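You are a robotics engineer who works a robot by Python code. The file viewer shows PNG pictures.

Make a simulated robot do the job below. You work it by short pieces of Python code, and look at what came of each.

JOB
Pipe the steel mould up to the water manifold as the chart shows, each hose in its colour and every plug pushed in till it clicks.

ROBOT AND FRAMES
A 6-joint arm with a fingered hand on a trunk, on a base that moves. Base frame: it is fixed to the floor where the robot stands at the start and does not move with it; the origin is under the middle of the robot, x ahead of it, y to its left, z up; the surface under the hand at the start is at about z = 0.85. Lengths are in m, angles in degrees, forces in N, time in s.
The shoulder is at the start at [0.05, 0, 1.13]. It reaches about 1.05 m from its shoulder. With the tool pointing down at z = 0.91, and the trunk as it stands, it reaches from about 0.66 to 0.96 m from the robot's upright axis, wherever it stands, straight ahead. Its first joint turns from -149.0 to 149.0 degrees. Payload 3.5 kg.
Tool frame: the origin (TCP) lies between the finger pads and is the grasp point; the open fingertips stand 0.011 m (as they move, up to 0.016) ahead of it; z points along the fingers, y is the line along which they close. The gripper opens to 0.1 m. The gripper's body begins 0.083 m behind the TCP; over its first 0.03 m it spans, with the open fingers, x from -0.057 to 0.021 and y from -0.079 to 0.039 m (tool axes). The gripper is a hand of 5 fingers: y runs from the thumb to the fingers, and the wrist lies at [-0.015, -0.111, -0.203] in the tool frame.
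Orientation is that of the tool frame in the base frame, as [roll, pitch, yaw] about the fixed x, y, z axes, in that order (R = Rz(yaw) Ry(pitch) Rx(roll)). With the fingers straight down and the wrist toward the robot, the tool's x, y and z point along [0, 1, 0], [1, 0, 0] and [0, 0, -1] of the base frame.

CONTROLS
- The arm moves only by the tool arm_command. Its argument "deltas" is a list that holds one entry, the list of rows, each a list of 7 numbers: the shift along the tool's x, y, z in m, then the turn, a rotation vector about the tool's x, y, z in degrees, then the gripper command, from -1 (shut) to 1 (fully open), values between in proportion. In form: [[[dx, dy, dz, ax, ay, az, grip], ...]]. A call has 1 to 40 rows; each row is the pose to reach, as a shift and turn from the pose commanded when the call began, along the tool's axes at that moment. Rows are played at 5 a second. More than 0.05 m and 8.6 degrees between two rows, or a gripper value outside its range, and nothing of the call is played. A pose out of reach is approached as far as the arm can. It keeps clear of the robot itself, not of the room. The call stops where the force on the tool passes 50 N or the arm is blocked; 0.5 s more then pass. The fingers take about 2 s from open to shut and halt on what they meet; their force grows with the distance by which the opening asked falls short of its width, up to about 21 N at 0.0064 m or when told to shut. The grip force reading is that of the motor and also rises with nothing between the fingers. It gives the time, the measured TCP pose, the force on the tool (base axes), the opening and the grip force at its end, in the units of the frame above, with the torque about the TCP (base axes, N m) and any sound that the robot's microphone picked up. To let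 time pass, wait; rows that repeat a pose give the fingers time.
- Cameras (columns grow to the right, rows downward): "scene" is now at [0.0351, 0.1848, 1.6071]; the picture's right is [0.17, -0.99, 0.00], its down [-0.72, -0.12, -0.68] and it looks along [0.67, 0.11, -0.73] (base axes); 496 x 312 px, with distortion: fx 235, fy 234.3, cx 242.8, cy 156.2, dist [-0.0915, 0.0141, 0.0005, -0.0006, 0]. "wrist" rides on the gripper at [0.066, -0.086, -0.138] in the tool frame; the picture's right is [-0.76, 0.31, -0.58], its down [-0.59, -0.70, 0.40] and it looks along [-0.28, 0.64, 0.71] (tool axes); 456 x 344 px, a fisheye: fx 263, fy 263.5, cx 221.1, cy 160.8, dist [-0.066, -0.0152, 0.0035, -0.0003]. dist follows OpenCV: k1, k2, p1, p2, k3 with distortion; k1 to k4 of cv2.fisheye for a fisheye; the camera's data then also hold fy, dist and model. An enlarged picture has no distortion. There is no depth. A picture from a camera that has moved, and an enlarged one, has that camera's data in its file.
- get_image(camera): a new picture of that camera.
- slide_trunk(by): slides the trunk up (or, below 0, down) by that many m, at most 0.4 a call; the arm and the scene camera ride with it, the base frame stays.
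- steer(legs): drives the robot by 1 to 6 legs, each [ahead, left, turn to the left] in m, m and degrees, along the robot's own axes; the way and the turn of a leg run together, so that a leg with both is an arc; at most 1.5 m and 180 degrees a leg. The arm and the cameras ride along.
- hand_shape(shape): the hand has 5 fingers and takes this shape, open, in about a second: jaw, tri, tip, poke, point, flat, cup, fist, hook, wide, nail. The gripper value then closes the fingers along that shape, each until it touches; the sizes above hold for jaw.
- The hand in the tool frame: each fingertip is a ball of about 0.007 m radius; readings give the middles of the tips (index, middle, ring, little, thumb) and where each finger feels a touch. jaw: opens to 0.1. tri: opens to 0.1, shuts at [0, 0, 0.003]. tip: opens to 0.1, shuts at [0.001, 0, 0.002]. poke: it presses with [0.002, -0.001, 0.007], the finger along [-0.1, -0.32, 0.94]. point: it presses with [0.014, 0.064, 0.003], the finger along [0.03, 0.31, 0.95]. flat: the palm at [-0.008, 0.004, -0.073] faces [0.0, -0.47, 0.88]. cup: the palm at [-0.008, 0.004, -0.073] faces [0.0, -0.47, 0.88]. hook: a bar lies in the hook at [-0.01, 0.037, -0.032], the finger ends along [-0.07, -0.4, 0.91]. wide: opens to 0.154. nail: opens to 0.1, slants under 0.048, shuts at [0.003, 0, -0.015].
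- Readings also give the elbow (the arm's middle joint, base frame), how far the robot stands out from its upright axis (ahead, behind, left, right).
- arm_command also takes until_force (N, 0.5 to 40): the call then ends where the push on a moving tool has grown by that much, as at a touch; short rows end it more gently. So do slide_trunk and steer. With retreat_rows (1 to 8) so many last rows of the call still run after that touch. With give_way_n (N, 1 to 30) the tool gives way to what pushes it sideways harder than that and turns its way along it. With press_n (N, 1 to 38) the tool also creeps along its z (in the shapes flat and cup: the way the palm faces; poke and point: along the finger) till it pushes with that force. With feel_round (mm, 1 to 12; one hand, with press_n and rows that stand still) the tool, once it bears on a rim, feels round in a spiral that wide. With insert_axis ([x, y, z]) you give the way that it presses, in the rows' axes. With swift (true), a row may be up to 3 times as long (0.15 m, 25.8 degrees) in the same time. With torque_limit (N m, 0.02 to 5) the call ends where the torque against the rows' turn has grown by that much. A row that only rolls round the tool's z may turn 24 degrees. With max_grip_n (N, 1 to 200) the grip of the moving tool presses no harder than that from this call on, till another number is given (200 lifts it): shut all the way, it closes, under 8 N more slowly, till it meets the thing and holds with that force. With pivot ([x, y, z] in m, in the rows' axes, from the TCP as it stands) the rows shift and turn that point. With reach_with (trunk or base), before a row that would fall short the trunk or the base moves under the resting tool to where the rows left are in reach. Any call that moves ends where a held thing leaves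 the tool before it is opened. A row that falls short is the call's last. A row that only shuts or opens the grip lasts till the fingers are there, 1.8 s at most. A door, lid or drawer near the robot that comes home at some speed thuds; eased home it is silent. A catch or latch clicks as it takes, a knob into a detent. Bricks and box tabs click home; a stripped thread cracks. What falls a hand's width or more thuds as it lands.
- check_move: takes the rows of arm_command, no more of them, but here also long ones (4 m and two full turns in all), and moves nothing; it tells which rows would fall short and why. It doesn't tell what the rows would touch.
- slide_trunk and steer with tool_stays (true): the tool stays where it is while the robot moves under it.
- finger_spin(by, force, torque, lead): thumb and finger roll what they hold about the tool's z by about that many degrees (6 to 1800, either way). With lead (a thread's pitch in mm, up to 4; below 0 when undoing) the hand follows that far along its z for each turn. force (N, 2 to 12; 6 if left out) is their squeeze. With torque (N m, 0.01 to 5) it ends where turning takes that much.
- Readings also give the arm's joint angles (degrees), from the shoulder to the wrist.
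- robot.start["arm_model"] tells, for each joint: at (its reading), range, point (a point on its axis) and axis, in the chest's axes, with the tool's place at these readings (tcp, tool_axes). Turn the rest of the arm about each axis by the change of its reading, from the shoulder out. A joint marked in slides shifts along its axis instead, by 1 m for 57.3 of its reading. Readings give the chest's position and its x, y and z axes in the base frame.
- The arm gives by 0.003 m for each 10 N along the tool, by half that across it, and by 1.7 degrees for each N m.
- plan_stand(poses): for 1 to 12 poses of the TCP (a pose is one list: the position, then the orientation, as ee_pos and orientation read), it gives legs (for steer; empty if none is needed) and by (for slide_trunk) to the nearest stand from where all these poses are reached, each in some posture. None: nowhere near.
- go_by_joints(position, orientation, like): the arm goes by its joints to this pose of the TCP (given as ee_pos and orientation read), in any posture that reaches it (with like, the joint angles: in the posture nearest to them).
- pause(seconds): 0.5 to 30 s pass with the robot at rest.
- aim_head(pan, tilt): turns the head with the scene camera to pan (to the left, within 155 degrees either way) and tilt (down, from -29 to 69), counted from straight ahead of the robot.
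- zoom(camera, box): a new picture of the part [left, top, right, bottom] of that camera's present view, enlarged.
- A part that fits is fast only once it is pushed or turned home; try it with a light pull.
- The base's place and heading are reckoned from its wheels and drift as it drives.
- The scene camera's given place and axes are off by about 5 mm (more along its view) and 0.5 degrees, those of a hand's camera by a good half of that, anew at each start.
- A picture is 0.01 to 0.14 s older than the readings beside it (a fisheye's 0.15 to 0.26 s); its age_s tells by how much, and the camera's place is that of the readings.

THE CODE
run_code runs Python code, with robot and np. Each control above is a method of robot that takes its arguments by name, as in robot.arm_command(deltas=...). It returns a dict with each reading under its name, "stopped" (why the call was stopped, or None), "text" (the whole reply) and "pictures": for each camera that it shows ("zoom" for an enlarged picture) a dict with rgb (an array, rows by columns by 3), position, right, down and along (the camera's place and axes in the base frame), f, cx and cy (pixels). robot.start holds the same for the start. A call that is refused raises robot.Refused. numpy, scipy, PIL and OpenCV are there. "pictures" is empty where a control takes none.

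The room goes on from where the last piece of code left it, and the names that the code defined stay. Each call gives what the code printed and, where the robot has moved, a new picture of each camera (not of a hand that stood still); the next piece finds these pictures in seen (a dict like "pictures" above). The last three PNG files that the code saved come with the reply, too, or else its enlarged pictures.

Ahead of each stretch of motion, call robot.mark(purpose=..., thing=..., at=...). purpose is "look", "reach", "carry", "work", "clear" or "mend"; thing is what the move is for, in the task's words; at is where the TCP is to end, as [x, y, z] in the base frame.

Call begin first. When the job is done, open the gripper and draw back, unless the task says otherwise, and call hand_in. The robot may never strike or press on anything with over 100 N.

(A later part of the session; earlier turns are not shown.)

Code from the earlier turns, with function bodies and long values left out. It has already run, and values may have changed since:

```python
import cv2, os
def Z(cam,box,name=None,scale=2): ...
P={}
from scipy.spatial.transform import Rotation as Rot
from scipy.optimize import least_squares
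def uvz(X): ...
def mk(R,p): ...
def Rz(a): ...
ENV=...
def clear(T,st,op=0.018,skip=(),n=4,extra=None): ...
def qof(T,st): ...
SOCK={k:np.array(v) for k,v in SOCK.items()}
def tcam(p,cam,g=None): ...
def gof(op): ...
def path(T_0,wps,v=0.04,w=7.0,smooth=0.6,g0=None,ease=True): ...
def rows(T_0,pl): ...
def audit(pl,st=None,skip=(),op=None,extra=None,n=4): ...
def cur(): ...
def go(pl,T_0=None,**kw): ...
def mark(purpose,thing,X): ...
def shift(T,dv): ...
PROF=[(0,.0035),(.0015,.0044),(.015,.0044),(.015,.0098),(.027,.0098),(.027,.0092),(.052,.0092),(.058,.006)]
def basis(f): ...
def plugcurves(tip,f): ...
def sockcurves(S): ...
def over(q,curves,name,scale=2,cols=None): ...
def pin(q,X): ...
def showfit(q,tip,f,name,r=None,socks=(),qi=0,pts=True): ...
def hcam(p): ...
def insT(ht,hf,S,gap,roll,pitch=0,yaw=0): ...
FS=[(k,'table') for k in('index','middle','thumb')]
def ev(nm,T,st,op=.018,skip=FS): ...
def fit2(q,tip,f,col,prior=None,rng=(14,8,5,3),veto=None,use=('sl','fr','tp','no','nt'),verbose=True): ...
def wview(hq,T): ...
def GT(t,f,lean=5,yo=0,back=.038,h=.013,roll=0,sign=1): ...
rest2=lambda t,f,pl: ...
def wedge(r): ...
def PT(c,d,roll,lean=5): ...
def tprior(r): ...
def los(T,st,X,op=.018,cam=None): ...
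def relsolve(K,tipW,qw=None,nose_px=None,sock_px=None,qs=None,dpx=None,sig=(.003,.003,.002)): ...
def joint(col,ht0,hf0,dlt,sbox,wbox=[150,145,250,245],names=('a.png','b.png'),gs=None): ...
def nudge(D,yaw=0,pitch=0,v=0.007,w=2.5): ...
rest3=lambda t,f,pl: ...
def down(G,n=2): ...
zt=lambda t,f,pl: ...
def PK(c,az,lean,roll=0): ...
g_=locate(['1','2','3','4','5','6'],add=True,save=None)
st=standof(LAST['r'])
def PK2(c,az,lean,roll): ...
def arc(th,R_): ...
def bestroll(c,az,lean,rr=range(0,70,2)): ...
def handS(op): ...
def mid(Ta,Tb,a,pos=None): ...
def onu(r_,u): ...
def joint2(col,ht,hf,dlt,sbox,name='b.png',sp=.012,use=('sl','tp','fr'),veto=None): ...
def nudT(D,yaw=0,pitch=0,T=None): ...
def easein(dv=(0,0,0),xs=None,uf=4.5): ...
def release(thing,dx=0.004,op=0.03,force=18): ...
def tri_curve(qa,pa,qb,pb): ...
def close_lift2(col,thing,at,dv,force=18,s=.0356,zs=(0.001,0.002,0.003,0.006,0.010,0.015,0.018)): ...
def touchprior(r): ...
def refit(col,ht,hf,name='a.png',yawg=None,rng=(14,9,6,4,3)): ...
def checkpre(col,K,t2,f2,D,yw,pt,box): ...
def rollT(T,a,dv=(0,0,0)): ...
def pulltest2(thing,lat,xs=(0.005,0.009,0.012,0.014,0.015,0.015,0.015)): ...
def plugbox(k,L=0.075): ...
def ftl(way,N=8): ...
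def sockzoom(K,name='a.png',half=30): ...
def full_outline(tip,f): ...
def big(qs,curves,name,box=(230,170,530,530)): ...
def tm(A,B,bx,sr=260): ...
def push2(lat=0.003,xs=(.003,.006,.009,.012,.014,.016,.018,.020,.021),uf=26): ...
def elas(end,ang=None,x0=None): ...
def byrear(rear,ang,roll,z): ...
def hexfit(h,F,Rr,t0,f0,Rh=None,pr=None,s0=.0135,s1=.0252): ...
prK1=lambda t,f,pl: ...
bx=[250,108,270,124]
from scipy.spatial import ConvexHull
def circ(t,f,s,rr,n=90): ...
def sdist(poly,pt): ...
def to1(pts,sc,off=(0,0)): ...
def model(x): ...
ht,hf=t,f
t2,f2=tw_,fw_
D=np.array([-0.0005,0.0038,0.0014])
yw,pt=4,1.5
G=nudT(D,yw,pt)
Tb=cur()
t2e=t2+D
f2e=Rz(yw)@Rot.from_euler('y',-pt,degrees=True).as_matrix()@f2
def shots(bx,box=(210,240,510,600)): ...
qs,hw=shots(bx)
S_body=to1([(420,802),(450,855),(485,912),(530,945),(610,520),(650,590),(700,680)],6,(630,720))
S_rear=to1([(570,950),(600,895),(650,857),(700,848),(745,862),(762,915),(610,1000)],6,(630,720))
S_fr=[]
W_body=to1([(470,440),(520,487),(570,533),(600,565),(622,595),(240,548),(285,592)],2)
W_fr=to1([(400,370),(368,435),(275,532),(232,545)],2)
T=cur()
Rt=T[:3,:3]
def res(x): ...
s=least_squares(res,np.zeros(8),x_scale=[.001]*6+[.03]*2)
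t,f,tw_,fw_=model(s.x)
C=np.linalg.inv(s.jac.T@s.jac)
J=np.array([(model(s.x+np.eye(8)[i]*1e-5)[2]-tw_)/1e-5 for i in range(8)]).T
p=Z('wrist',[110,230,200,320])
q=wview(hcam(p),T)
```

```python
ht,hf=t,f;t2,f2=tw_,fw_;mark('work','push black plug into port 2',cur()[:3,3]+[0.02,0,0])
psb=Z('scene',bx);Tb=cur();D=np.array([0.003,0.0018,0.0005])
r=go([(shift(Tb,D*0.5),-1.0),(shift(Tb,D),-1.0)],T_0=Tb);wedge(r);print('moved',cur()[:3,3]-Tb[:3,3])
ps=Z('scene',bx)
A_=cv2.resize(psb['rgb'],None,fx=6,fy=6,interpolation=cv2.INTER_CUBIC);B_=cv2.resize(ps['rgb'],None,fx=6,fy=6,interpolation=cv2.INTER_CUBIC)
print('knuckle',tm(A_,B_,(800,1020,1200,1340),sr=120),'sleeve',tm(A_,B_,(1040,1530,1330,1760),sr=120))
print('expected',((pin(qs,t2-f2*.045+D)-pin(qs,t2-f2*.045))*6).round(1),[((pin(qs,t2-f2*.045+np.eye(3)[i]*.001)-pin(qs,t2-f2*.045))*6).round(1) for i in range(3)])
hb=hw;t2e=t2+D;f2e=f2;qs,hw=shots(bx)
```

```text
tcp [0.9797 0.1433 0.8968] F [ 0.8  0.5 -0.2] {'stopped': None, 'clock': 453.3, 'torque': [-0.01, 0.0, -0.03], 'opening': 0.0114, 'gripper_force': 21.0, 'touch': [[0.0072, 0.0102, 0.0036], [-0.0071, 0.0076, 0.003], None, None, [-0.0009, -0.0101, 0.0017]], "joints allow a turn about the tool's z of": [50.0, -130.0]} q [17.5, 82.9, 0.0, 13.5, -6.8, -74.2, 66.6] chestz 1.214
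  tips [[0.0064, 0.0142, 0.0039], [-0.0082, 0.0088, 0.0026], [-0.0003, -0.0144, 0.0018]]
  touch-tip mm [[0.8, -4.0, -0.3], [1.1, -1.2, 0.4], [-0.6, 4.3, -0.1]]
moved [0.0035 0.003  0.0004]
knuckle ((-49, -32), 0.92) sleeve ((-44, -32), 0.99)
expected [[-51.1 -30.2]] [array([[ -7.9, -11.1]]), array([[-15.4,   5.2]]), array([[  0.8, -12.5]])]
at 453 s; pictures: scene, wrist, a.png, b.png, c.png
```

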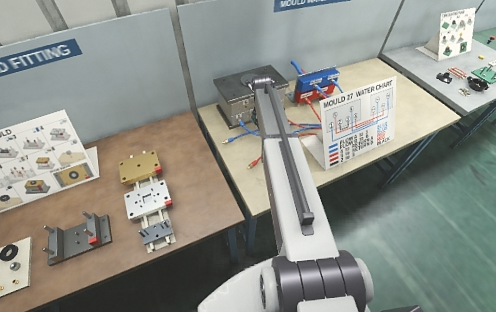

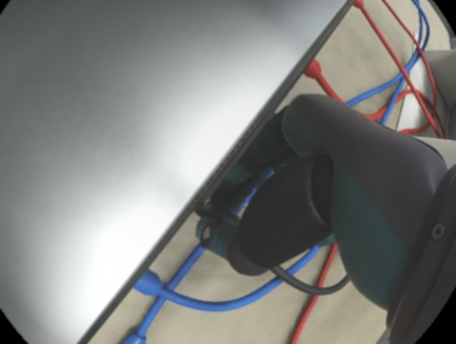

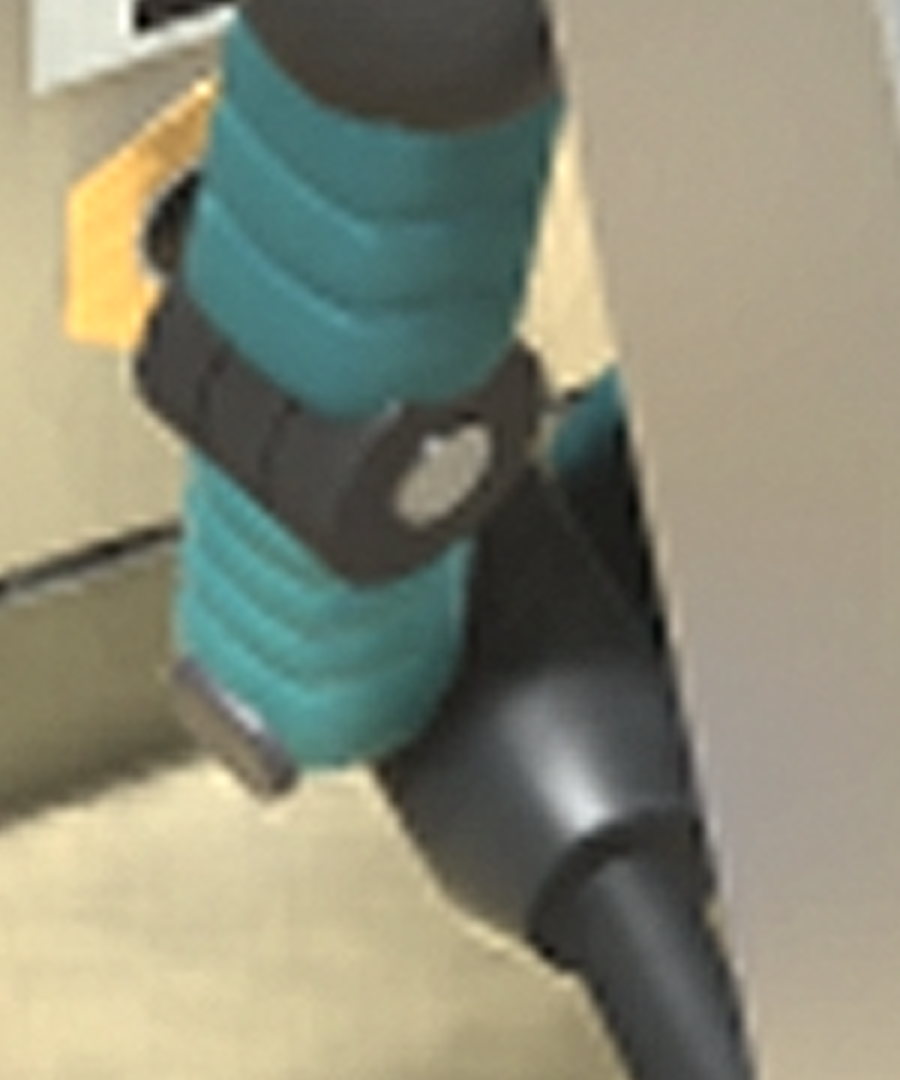

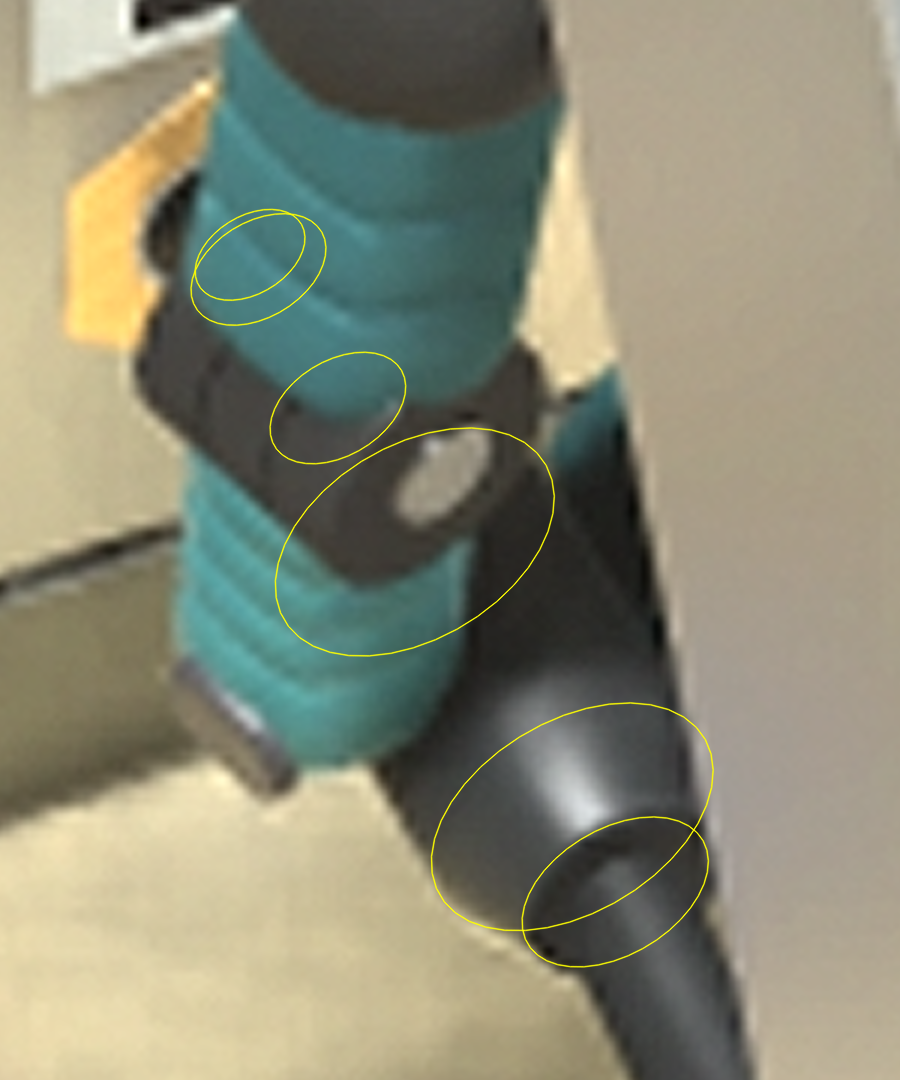

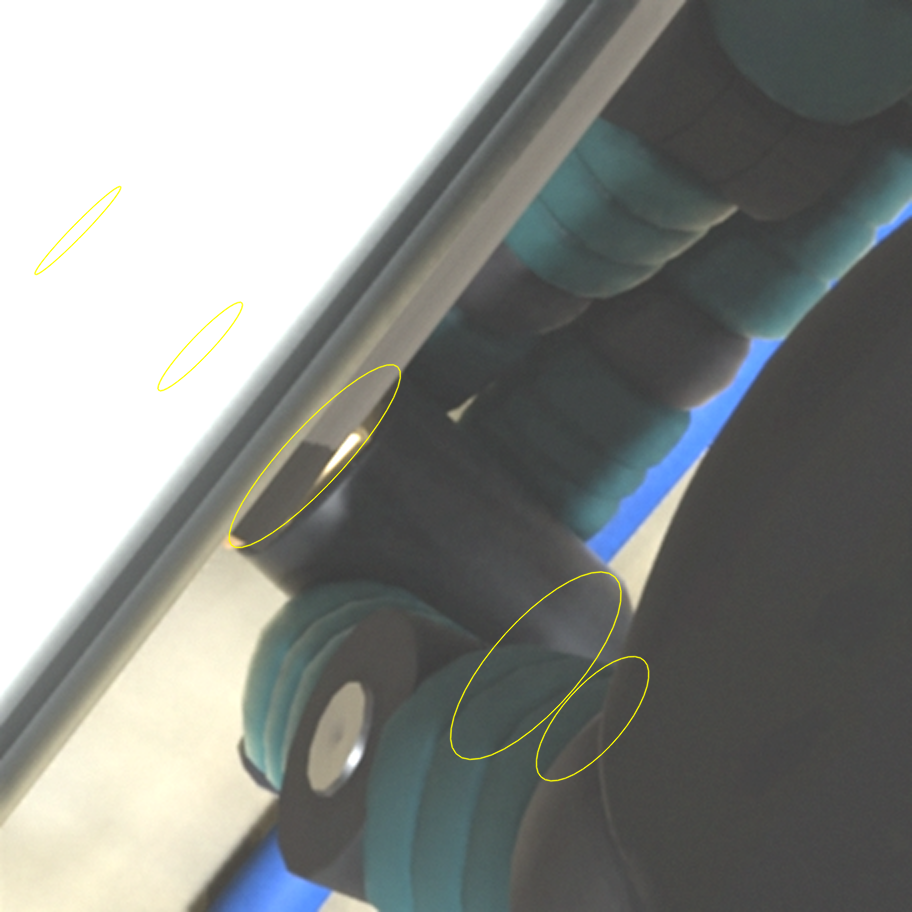

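```python
psb=Z('scene',bx)
r=easein(xs=np.arange(0.0015,0.0125,0.0015))
ps=Z('scene',bx,'b.png')
A_=cv2.resize(psb['rgb'],None,fx=6,fy=6,interpolation=cv2.INTER_CUBIC);B_=cv2.resize(ps['rgb'],None,fx=6,fy=6,interpolation=cv2.INTER_CUBIC)
print('knuckle',tm(A_,B_,(750,990,1150,1310),sr=160),'sleeve',tm(A_,B_,(1000,1500,1290,1730),sr=160))
```

```text
tcp [0.9872 0.1431 0.898 ] F [-1.8 -0.6 -0.7] {'stopped': "stopped in row 8: the force on the tool changed by as much as was asked; the commanded pose now lies on the row's line, as far along as the tool got", 'clock': 455.5, 'torque': [0.0, 0.08, -0.09], 'opening': 0.0114, 'gripper_force': 20.8, 'touch': [[0.0076, 0.0101, 0.0032], [-0.0081, 0.0078, 0.0021], None, None, [-0.0008, -0.0091, 0.0018]], "joints allow a turn about the tool's z of": [50.0, -130.0], 'stopped in row 8': "the force on the tool changed by as much as was asked; the commanded pose now lies on the row's line, as far along as the tool got"} q [17.2, 83.0, 0.0, 13.9, -6.9, -74.4, 67.0] chestz 1.214
  tips [[0.0064, 0.0142, 0.0039], [-0.0082, 0.0088, 0.0026], [-0.0003, -0.0144, 0.0018]]
  touch-tip mm [[1.2, -4.1, -0.7], [0.1, -1.0, -0.5], [-0.5, 5.3, 0.0]]
moved [ 0.0075 -0.0002  0.0012]
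knuckle ((-75, -95), 0.93) sleeve ((-79, -87), 0.98)
at 455 s; pictures: scene, wrist, b.png
```

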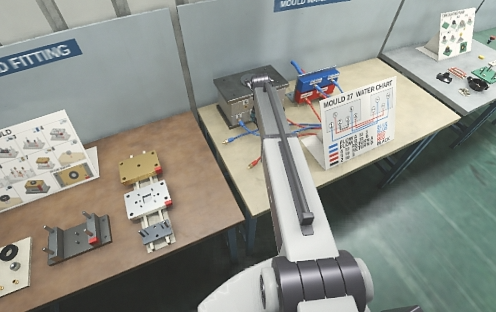

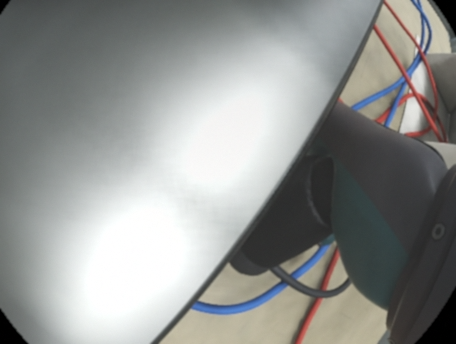

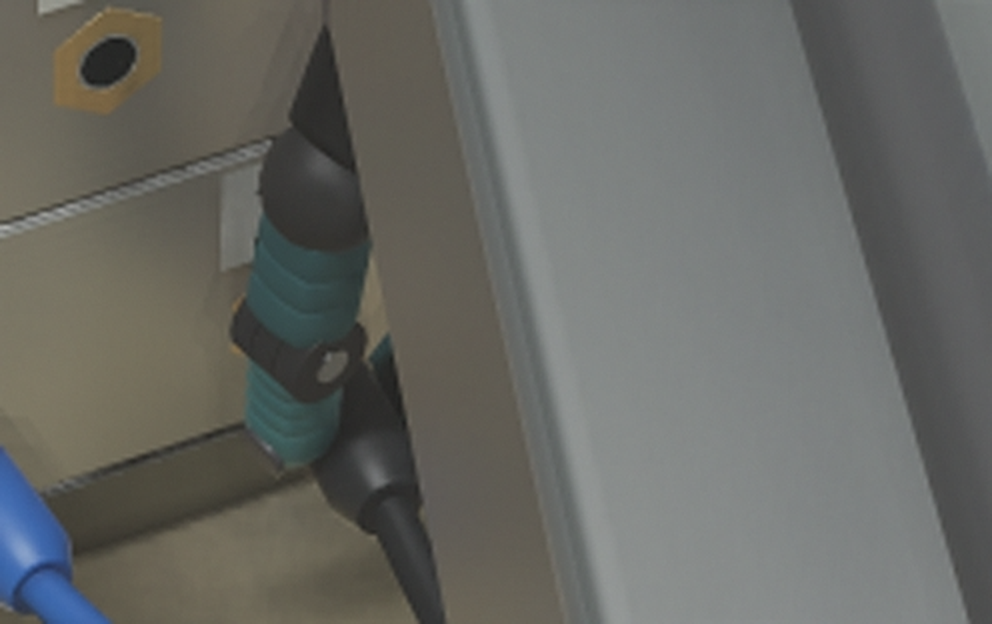

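```python
def push3(lat=0.003,yaw=0,xs=(.003,.006,.009,.012,.014,.016,.018,.020,.021),uf=26):
    T=cur();ey=-T[:3,1];pl=[(mk(Rz(yaw*min(1,x/.018))@T[:3,:3],T[:3,3]+np.array([x,0,0])+ey*lat*min(1,x/.018)),-1.0) for x in xs]
    r=go(pl,T_0=T,until_force=uf,max_grip_n=200);wedge(r);print('HEARD',r.get('heard'));return r
r=push3(lat=0.0005,yaw=-2,xs=(.003,.006,.009,.012,.014,.016,.018,.020))
Z('scene',bx,'a.png')
if r.get('heard') and 'snap' in r['heard']:
    r=pulltest2('black plug in port 2',0.001)
    Z('scene',bx,'b.png')
```

```text
tcp [1.0019 0.1404 0.8977] F [-19.9  -3.5  -0.4] {'stopped': None, 'clock': 457.6, 'torque': [-0.06, 0.0, -0.25], 'opening': 0.0115, 'gripper_force': 20.7, 'touch': [[0.0095, 0.0096, 0.0032], [-0.0071, 0.008, 0.0038], None, None, [-0.004, -0.0094, 0.0016]], "joints allow a turn about the tool's z of": [40.0, -130.0], 'heard': 'snap'} q [16.7, 83.1, 0.0, 14.9, -7.7, -75.2, 69.9] chestz 1.2146
  tips [[0.0081, 0.0145, 0.0032], [-0.0078, 0.011, 0.0037], [-0.0052, -0.0133, 0.0019]]
  touch-tip mm [[1.4, -4.9, 0.0], [0.7, -3.0, 0.1], [1.2, 3.9, -0.3]]
HEARD snap
tcp [0.9959 0.1426 0.898 ] F [10.6 -0.7  0.6] {'stopped': None, 'clock': 459.3, 'mean force': [9.64, -0.68, 1.33], 'torque': [0.03, 0.0, 0.0], 'opening': 0.0121, 'gripper_force': 21.1, 'touch': [[0.0097, 0.0105, 0.003], [-0.0078, 0.0077, 0.0033], None, None, [-0.0018, -0.0087, 0.0018]], "joints allow a turn about the tool's z of": [40.0, -130.0]} q [16.9, 83.1, 0.0, 14.4, -7.3, -74.5, 69.1] chestz 1.2142
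  tips [[0.0095, 0.0147, 0.0039], [-0.0091, 0.0111, 0.0041], [-0.0015, -0.0135, 0.0024]]
PULL [ 9.6 -1.2  1.3]
at 459 s; pictures: scene, wrist, a.png, b.png
```

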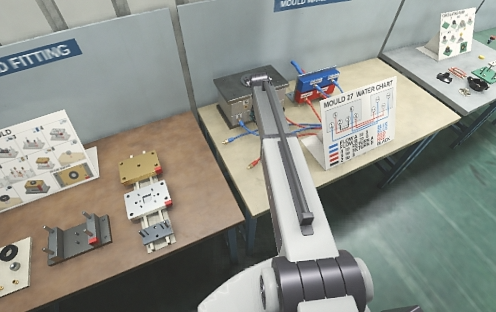

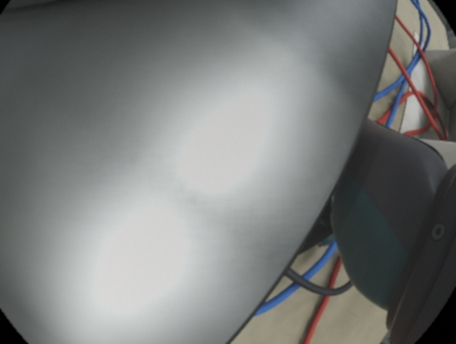

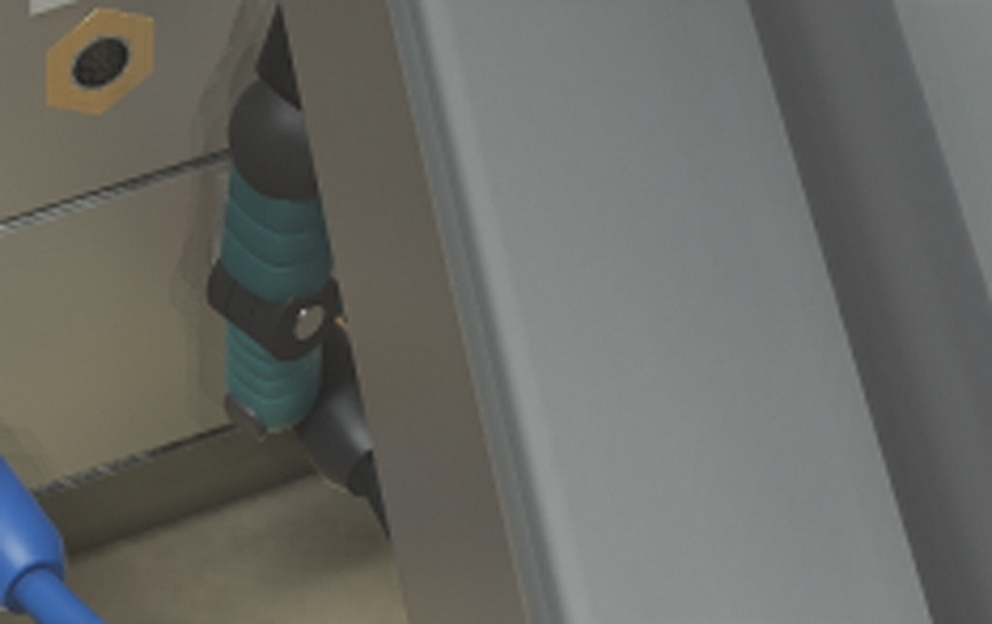

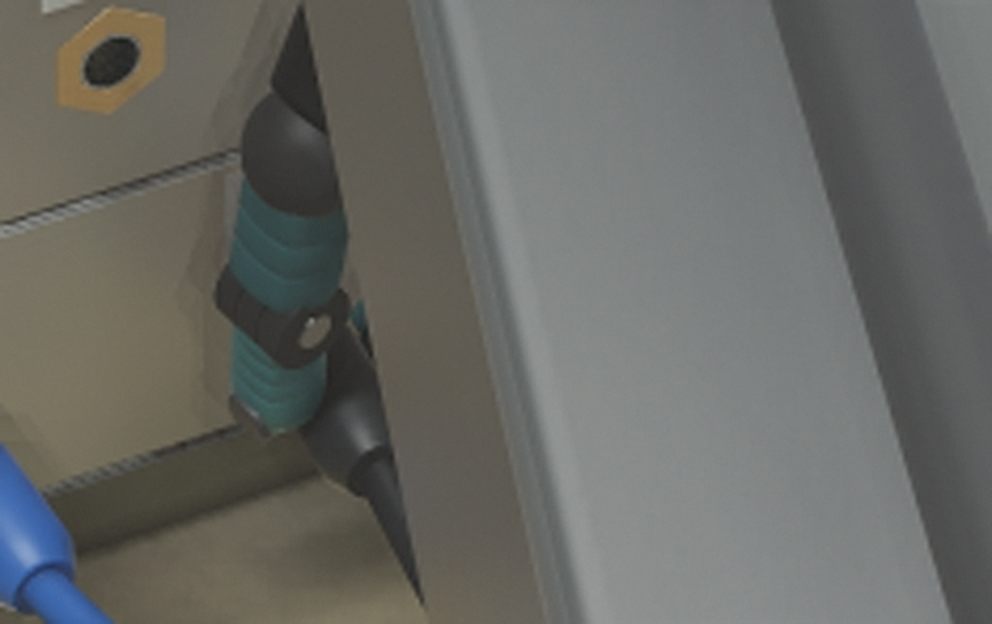

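```python
r=release('black plug in port 2',op=0.027,force=18);ENV['p2']=plugbox('2')
tR=np.array([0.7741,0.2861,0.86]);fR=tR-[0.7924,0.2306,0.86];fR/=np.linalg.norm(fR)
T=cur();g=gof(0.03);g1=gof(0.027);G=GT(tR,fR,lean=5,back=.036,h=.0097);H=shift(G,[0.003,-0.003,0.034]);ev('G',G,st,op=.03);ev('H',H,st,op=.03)
W1=shift(T,-T[:3,2]*0.028+[-0.014,0.006,0.004]);W2=PT([0.90,0.185,0.945],40,15);W3=PT([0.825,0.23,0.925],85,4)
pl=path(T,[(W1,g1,0.015),(W2,g,0.03),(W3,g,0.035),(H,g,0.025)],w=7.5);audit(pl,skip=FS,n=8)
ck=robot.check_move(deltas=[rows(T,pl)])['text'];print(ck[:200])
if ck.startswith('every row'):
    mark('reach','red hose plug for port 5',G[:3,3]);r=go(pl)
    p=Z('wrist',[120,130,280,290]);q=wview(hcam(p),cur());tR,fR=fit2(q,tR,fR,'red',prior=rest2,rng=(30,20,12,6,3));showfit(q,tR,fR,'a.png')
    ps=Z('scene',[220,90,340,180],'b.png')
```

```text
tcp [0.9971 0.1421 0.8975] F [0.1 0.2 0.8] {'stopped': None, 'clock': 461.2, 'mean force': [-0.16, 0.02, -0.19], 'torque': [0.0, 0.01, -0.01], 'opening': 0.0255, 'gripper_force': 0.0, "joints allow a turn about the tool's z of": [40.0, -130.0]} q [16.9, 83.1, 0.0, 14.5, -7.3, -74.7, 69.2] chestz 1.2138
  tips [[0.0091, 0.0203, 0.0038], [-0.0079, 0.0193, 0.0038], [0.0001, -0.0214, 0.0026]]
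    G [ 24.  72.   0.  37. -53. -62.] m 2.2 [(0.0341, 'ring', 'table'), (0.0453, 'little', 'table')]
    H [ 24.  76.   0.  35. -56. -59.] m 0.6 [(0.0681, 'ring', 'table'), (0.0793, 'little', 'table')]
19 rows; clear [(-0.0012, 0, ('thumb', 'p2')), (0.0007, 0, ('middle', 'p3')), (0.0015, 0, ('index', 'p2')), (0.0023, 0, ('middle', 'p2')), (0.0048, 0, ('index', 'mould')), (0.0065, 0, ('index', 'p3')), (0.0373, 5, ('thumb', 'p1')), (0.0409, 7, ('index', 'p1'))]
 qmin [ 16.  76.   0.   0.  -9. -76. -59.] qmax [ 24.  86.   0.  14.  35. -51.  69.] maxstep [ 1.  1.  0.  1.  6.  3. 11.]
every row is in reach
fingertips at the last pose, as now bent (base frame): [[0.793, 0.321, 0.891], [0.799, 0.305, 0.889], [0.772, 0.273, 0.933], [0.777, 0.265, 0.941], [0.757, 0.297, 0.891]]
tcp [0.7908 0.2498 0.8938] F [ 0.5 -0.3  0. ] {'stopped': None, 'clock': 465.6, 'torque': [-0.02, 0.05, 0.0], 'opening': 0.028, 'gripper_force': 0.2, "joints allow a turn about the tool's z of": [0.0, -110.0]} q [24.1, 75.6, 0.0, 0.3, 35.3, -56.5, -59.3] chestz 1.2148
  tips [[0.0101, 0.0228, 0.0038], [-0.0076, 0.0222, 0.0041], [0.0, -0.0239, 0.0027]]
edges 84 rms 1.42 prior [-0.   1.2] tip [0.7742 0.2873 0.8601] dir [-0.3116  0.9502 -0.0054] ctr [0.786  0.2512 0.8603]
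at 466 s; pictures: scene, wrist, a.png, b.png
```

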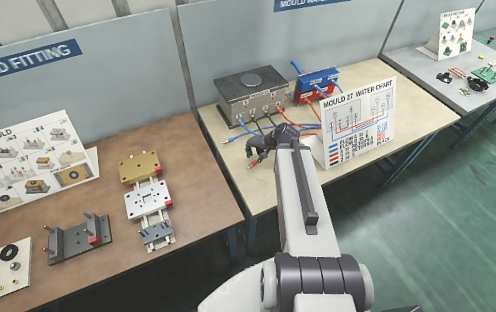

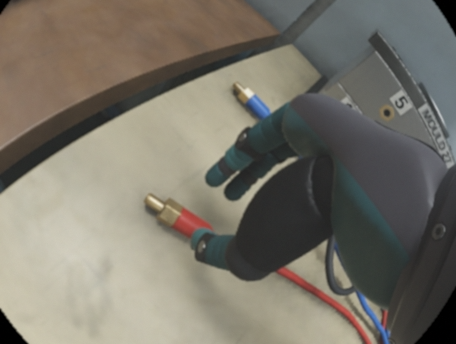

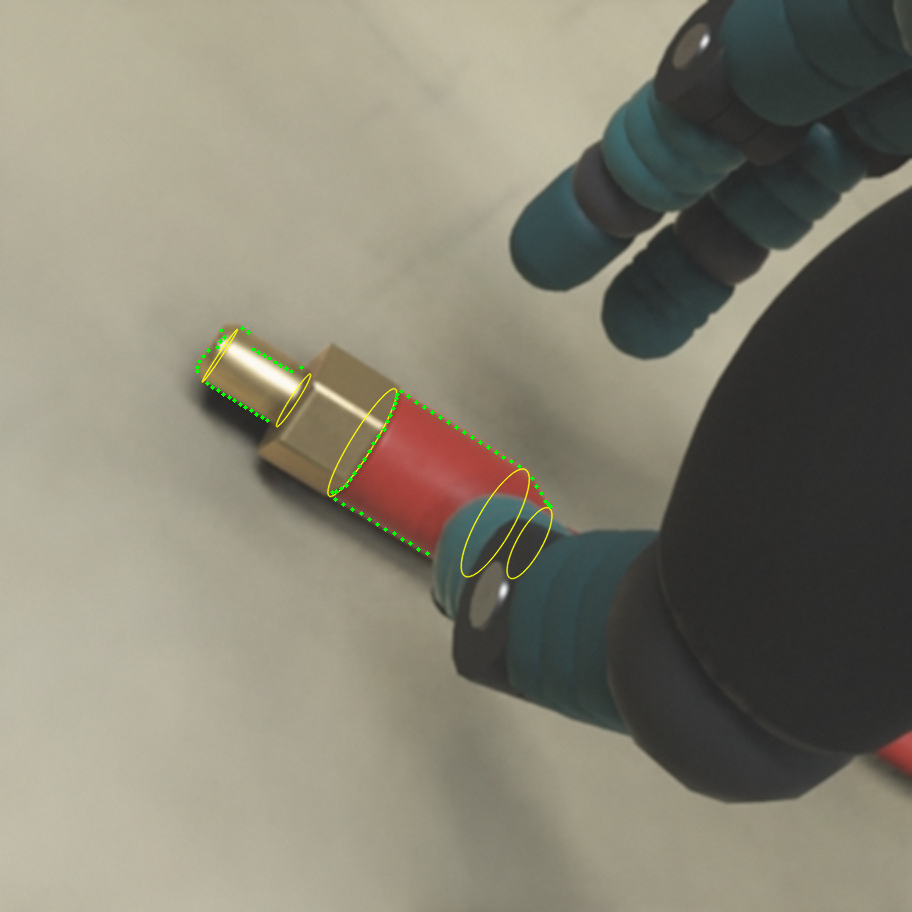

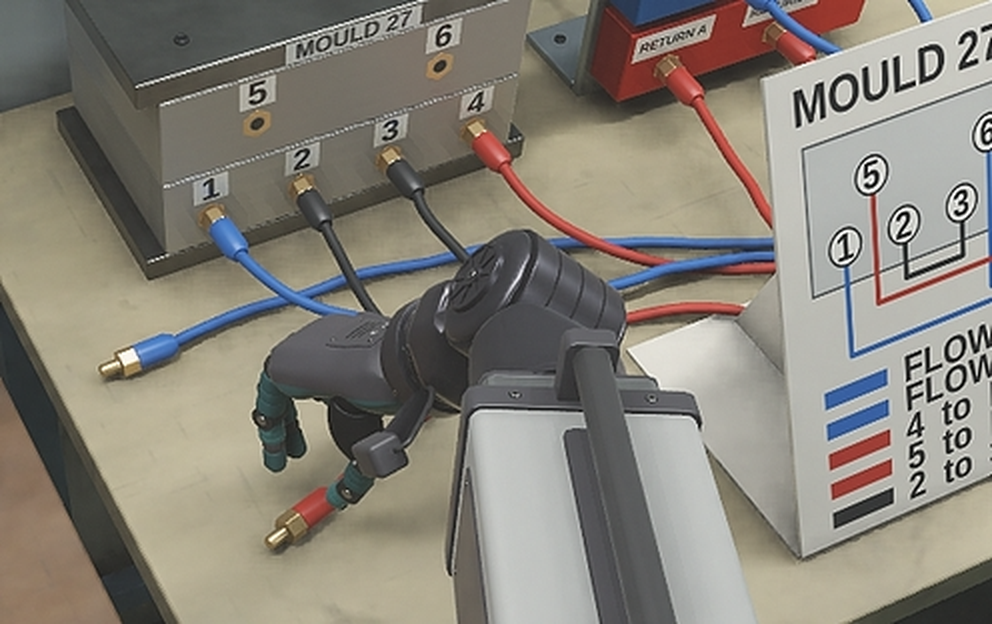

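```python
G=GT(tR,fR,lean=6,yo=1,back=.0362,h=.0097);ev('G',G,st,op=.03);ev('G+',shift(G,[0,0,0.018]),st,op=.03)
r=down(G)
p=Z('wrist',[140,130,270,260]);q=wview(hcam(p),cur())
t_,f_=fit2(q,tR,fR,'red',prior=rest2,rng=(14,8,5,3));showfit(q,t_,f_,'a.png',r)
print(np.linalg.inv(cur())@np.r_[t_,1])
```

```text
G [ 24.  72.   1.  38. -55. -63.] m 3.3 [(0.0336, 'ring', 'table'), (0.0444, 'little', 'table')]
    G+ [ 24.  74.   0.  37. -56. -61.] m 1.8 [(0.0516, 'ring', 'table'), (0.0624, 'little', 'table')]
8 rows; clear [(0.0336, 5, ('ring', 'table')), (0.0444, 5, ('little', 'table'))]
 qmin [ 24.  72.   0.   0.  36. -56. -63.] qmax [ 24.  75.   0.   1.  38. -54. -60.] maxstep [0. 1. 0. 0. 1. 0. 1.]
tcp [0.7825 0.2535 0.8636] F [0.2 1.8 3.8] {'stopped': None, 'clock': 467.4, 'mean force': [0.23, 0.74, 3.79], 'torque': [0.01, -0.07, 0.04], 'opening': 0.0281, 'gripper_force': 0.1, 'touch': [None, [-0.0123, 0.0228, 0.0124], None, None, None], "joints allow a turn about the tool's z of": [0.0, -120.0]} q [24.4, 71.9, 0.0, 0.4, 37.5, -54.2, -62.6] chestz 1.2149
  tips [[0.0101, 0.0228, 0.0038], [-0.0076, 0.0222, 0.0041], [0.0, -0.0239, 0.0027]]
  touch-tip mm [None, [-4.7, 0.6, 8.3], None]
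edges 90 rms 1.05 prior [1.9 0.8] tip [0.7733 0.2866 0.8602] dir [-0.2996  0.954  -0.0138] ctr [0.7846 0.2504 0.8607]
[0.0338 0.002  0.0068 1.    ]
at 467 s; pictures: scene, wrist, a.png
```

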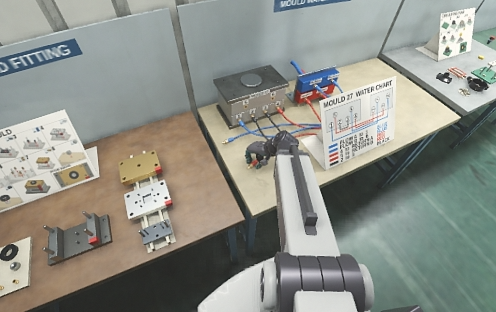

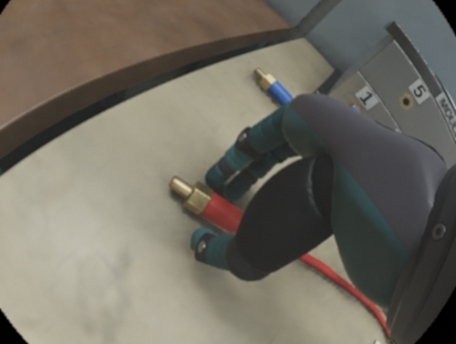

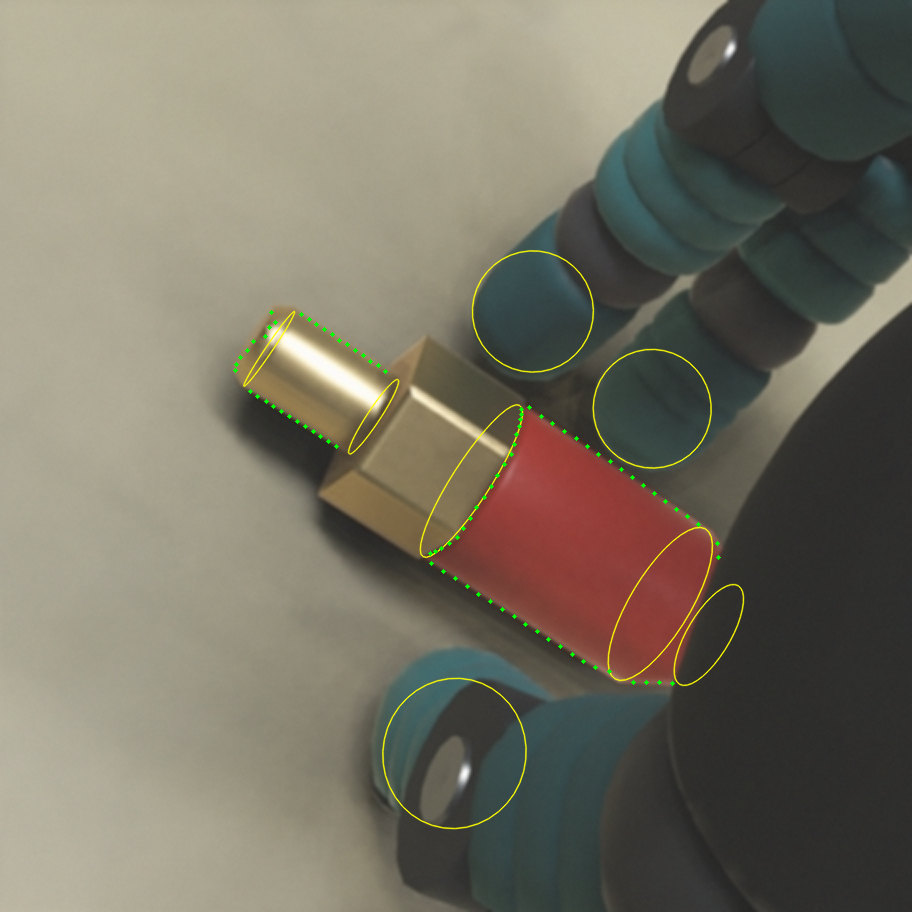

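```python
T=cur();r,ht,hf,h=close_lift2('red','red hose plug for port 5',SOCK['5']-[0.06,0,0],-f_*[1,1,0]*0.0022+T[:3,1]*[1,1,0]*0.001+[0,0,0.0003],s=.036)
```

```text
tcp [0.786  0.2526 0.8615] F [ 2.2 -0.4  5.1] {'stopped': None, 'clock': 468.7, 'mean force': [1.62, 0.33, 5.16], 'torque': [-0.05, -0.13, 0.04], 'opening': 0.0176, 'gripper_force': 18.0, 'touch': [[0.008, 0.0104, 0.0029], [-0.011, 0.0139, 0.0087], None, None, [0.0002, -0.0084, 0.0028]], "joints allow a turn about the tool's z of": [0.0, -120.0]} q [24.4, 71.9, 0.0, 0.5, 37.6, -54.2, -62.7] chestz 1.2148
  tips [[0.0083, 0.0165, 0.0039], [-0.009, 0.0162, 0.003], [0.0004, -0.0137, 0.0014]]
  touch-tip mm [[-0.3, -6.1, -1.0], [-2.0, -2.3, 5.7], [-0.2, 5.3, 1.4]]
tcp [0.7848 0.2514 0.879 ] F [-0.2 -0.3 -0.3] {'stopped': None, 'clock': 470.5, 'torque': [0.0, 0.0, 0.03], 'opening': 0.0147, 'gripper_force': 17.6, 'touch': [[0.0076, 0.0101, 0.0027], [-0.0084, 0.0108, 0.0029], None, None, [-0.001, -0.007, 0.0023]], "joints allow a turn about the tool's z of": [0.0, -110.0]} q [24.4, 73.9, 0.0, 0.3, 36.5, -56.0, -61.0] chestz 1.2148
  tips [[0.0079, 0.0151, 0.004], [-0.0078, 0.0148, 0.0027], [-0.0002, -0.012, 0.0027]]
  touch-tip mm [[-0.3, -5.0, -1.3], [-0.6, -4.0, 0.2], [-0.8, 5.0, -0.4]]
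edges 73 rms 0.66 prior [-0.5] tip [ 0.0364 -0.0004  0.0029] dir [ 0.9978 -0.0333  0.0569] ctr [-0.0015  0.0008  0.0007]
at 470 s; pictures: scene, wrist, a.png
```

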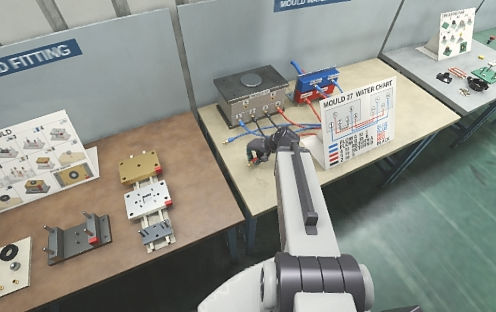

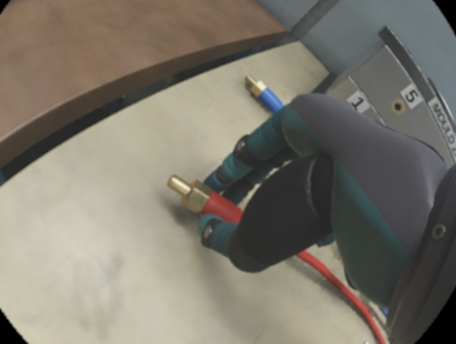

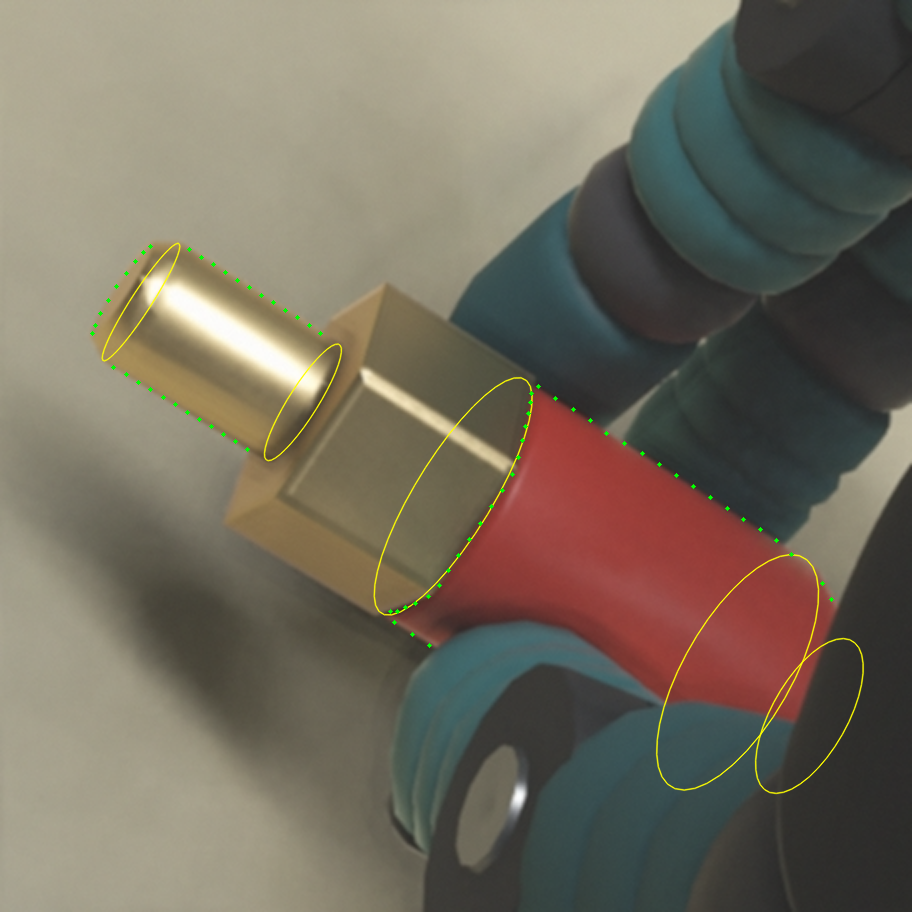

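```python
for roll in (0,10,20,30,35,40,45):
    T=insT(ht,hf,SOCK['5'],-0.017,roll);print(roll,qof(T,st).round(0),clear(T,st,n=3))
    for gap in (0.028,0.007):
        T=insT(ht,hf,SOCK['5'],gap,roll);print('   ',gap,'los nose',los(T,st,SOCK['5']-[gap,0,0])[:2],'sleeve',los(T,st,SOCK['5']-[gap+0.048,0,0])[:2])
```

```text
0 [  5.  86.   0.  13. -37. -80.  89.] [(0.0033, 'index', 'mould'), (0.0066, 'thumb', 'mould'), (0.0219, 'palm', 'mould')]
    0.028 los nose [(-0.001, 'boom'), (0.001, 'thumb')] sleeve [(-0.002, 'boom'), (0.006, 'little')]
    0.007 los nose [(0.0, 'boom'), (0.002, 'thumb')] sleeve [(-0.002, 'boom'), (0.007, 'little')]
10 [  8.  87.   0.  13. -26. -81.  84.] [(0.0033, 'index', 'mould'), (0.0075, 'thumb', 'mould'), (0.0194, 'palm', 'mould')]
    0.028 los nose [(-0.006, 'thumb'), (0.003, 'boom')] sleeve [(-0.002, 'boom'), (0.007, 'middle')]
    0.007 los nose [(-0.005, 'thumb'), (0.004, 'boom')] sleeve [(-0.002, 'boom'), (0.007, 'middle')]
20 [ 11.  88.   0.  14. -16. -83.  80.] [(0.0025, 'index', 'mould'), (0.0077, 'thumb', 'mould'), (0.015, 'palm', 'mould')]
    0.028 los nose [(-0.008, 'thumb'), (-0.002, 'boom')] sleeve [(-0.001, 'boom'), (0.007, 'middle')]
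    0.007 los nose [(-0.007, 'thumb'), (-0.001, 'boom')] sleeve [(-0.001, 'boom'), (0.007, 'middle')]
30 [ 14.  89.   0.  14.  -6. -85.  76.] [(0.0025, 'index', 'mould'), (0.0077, 'thumb', 'mould'), (0.0099, 'palm', 'mould')]
    0.028 los nose [(-0.005, 'thumb'), (0.015, 'boom')] sleeve [(0.003, 'boom'), (0.007, 'middle')]
    0.007 los nose [(-0.006, 'thumb'), (0.014, 'boom')] sleeve [(0.004, 'boom'), (0.007, 'middle')]
35 [ 16.  88.   0.  15.  -1. -86.  74.] [(0.0025, 'index', 'mould'), (0.0077, 'palm', 'mould'), (0.0077, 'thumb', 'mould')]
    0.028 los nose [(-0.003, 'thumb'), (0.023, 'index')] sleeve [(0.007, 'middle'), (0.012, 'thumb')]
    0.007 los nose [(-0.003, 'thumb'), (0.023, 'index')] sleeve [(0.007, 'middle'), (0.012, 'thumb')]
40 [ 17.  88.   0.  15.   3. -88.  73.] [(0.0025, 'index', 'mould'), (0.0064, 'palm', 'mould'), (0.0077, 'thumb', 'mould')]
    0.028 los nose [(-0.0, 'thumb'), (0.023, 'index')] sleeve [(0.007, 'middle'), (0.011, 'thumb')]
    0.007 los nose [(-0.0, 'thumb'), (0.023, 'index')] sleeve [(0.007, 'middle'), (0.011, 'thumb')]
45 [ 19.  88.   0.  16.   8. -90.  71.] [(0.0025, 'index', 'mould'), (0.0062, 'palm', 'mould'), (0.0077, 'thumb', 'mould')]
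    0.028 los nose [(0.001, 'thumb'), (0.023, 'index')] sleeve [(0.007, 'middle'), (0.011, 'thumb')]
    0.007 los nose [(0.001, 'thumb'), (0.023, 'index')] sleeve [(0.007, 'middle'), (0.011, 'thumb')]
at 470 s; pictures: none, as the robot has not moved
```

```python
T=cur();E=insT(ht,np.array([0.995,-0.08,0.06]),SOCK['5'],0.03,37)
wp=[((0.786,0.222),106,12,0.895),((0.787,0.208),100,24,0.935),((0.82,0.2),76,29,0.968),((0.865,0.192),42,33,0.974),((0.905,0.183),14,36,0.97)]
Ws=[byrear(*a) for a in wp]
pl=path(T,[(W,-1.0,0.015) for W in Ws]+[(E,-1.0,0.009)],w=6);audit(pl,skip=FS,n=6);print([round(float(qof(a[0],st)[3]),1) for a in pl[:10]])
ck=robot.check_move(deltas=[rows(T,pl)])['text'];print(ck[:200])
if ck.startswith('every row'):
    r=go(pl,max_grip_n=21,until_force=6);wedge(r)
    ps=Z('scene',[220,80,340,170],'c.png')
```

```text
25 rows; clear [(0.0442, 24, ('index', 'p2')), (0.0448, 24, ('middle', 'p2')), (0.0507, 24, ('index', 'mould')), (0.0526, 24, ('middle', 'p1')), (0.0528, 21, ('index', 'p1')), (0.0531, 24, ('thumb', 'mould'))]
 qmin [ 17.  74.   0.   0.  -1. -88. -59.] qmax [ 24.  89.   0.  13.  35. -56.  75.] maxstep [1. 2. 0. 1. 7. 5. 7.]
[0.3, 0.5, 0.8, 1.4, 2.0, 2.8, 3.4, 4.1, 4.7, 5.4]
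every row is in reach
fingertips at the last pose, as now bent (base frame): [[0.954, 0.234, 0.955], [0.938, 0.234, 0.955], [0.922, 0.227, 1.022], [0.913, 0.221, 1.027], [0.947, 0.255, 0.972]]
tcp [0.954  0.1788 0.9666] F [-0.4 -1.  -0.1] {'stopped': None, 'clock': 481.0, 'torque': [-0.01, -0.08, 0.04], 'opening': 0.0132, 'gripper_force': 20.9, 'touch': [[0.0081, 0.0097, 0.0028], [-0.0097, 0.0099, 0.0031], None, None, [-0.001, -0.0081, 0.0033]], "joints allow a turn about the tool's z of": [40.0, -130.0]} q [17.5, 88.5, 0.0, 12.7, -0.2, -88.4, 75.0] chestz 1.2132
  tips [[0.008, 0.0134, 0.0033], [-0.0106, 0.0153, 0.0029], [-0.0025, -0.0123, 0.003]]
  touch-tip mm [[0.1, -3.7, -0.5], [0.9, -5.4, 0.2], [1.5, 4.2, 0.3]]
at 481 s; pictures: scene, wrist, c.png
```

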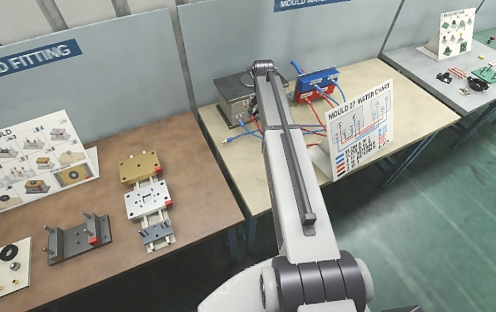

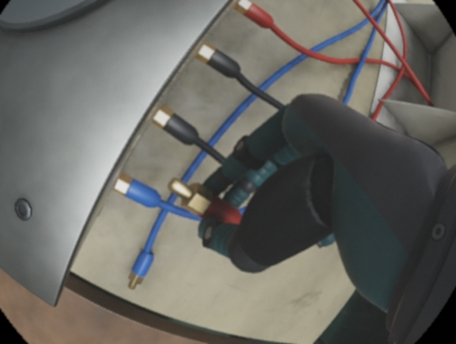

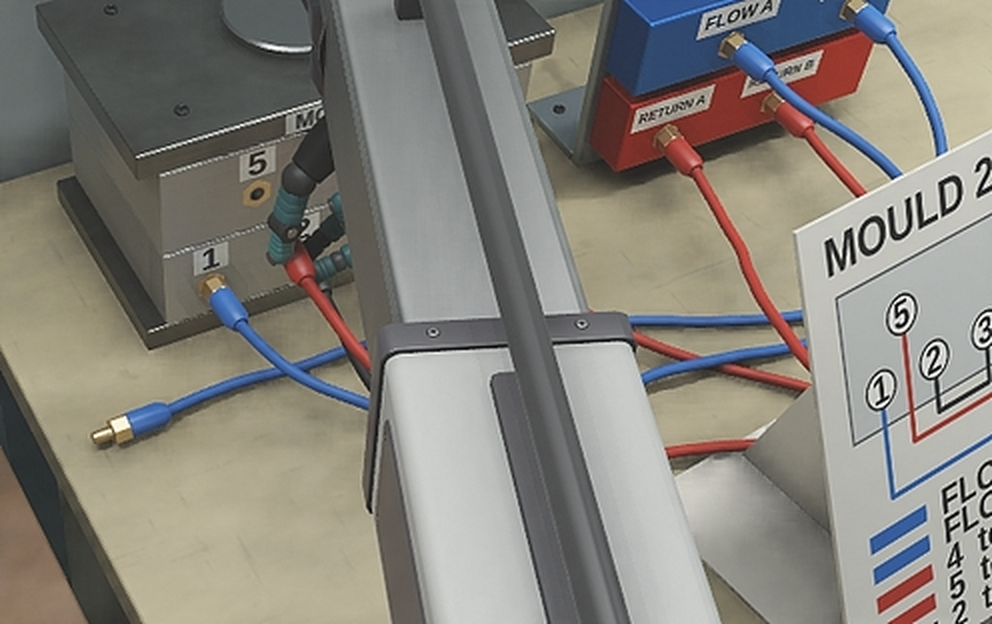

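```python
pc=Z('scene',[290,70,420,200],'a.png');qc=tcam(pc,'s',g_)
pw=robot.get_image(camera='wrist')['pictures']['wrist'];pz=Z('wrist',[300,0,456,156],'b.png')
print({k:uvz(P[k]) for k in P if 'chart' in k})
def boxedges(b):
    R,c,hh=b;V=np.array([[i,j,k] for i in(-1,1) for j in(-1,1) for k in(-1,1)])*hh;V=V@R.T+c
    return [V[[i,j]] for i in range(8) for j in range(i+1,8) if bin(i^j).count('1')==1]
over(qc,boxedges(ENV['chart'])+boxedges(ENV['foot']),'c.png')
```

```text
{'chartTL': array([ 0.78  , -0.009 ,  1.1145]), 'chartBL': array([ 0.6305, -0.0095,  0.8555]), 'chartTR': array([ 0.7798, -0.4289,  1.1149])}
at 482 s; pictures: a.png, b.png, c.png
```

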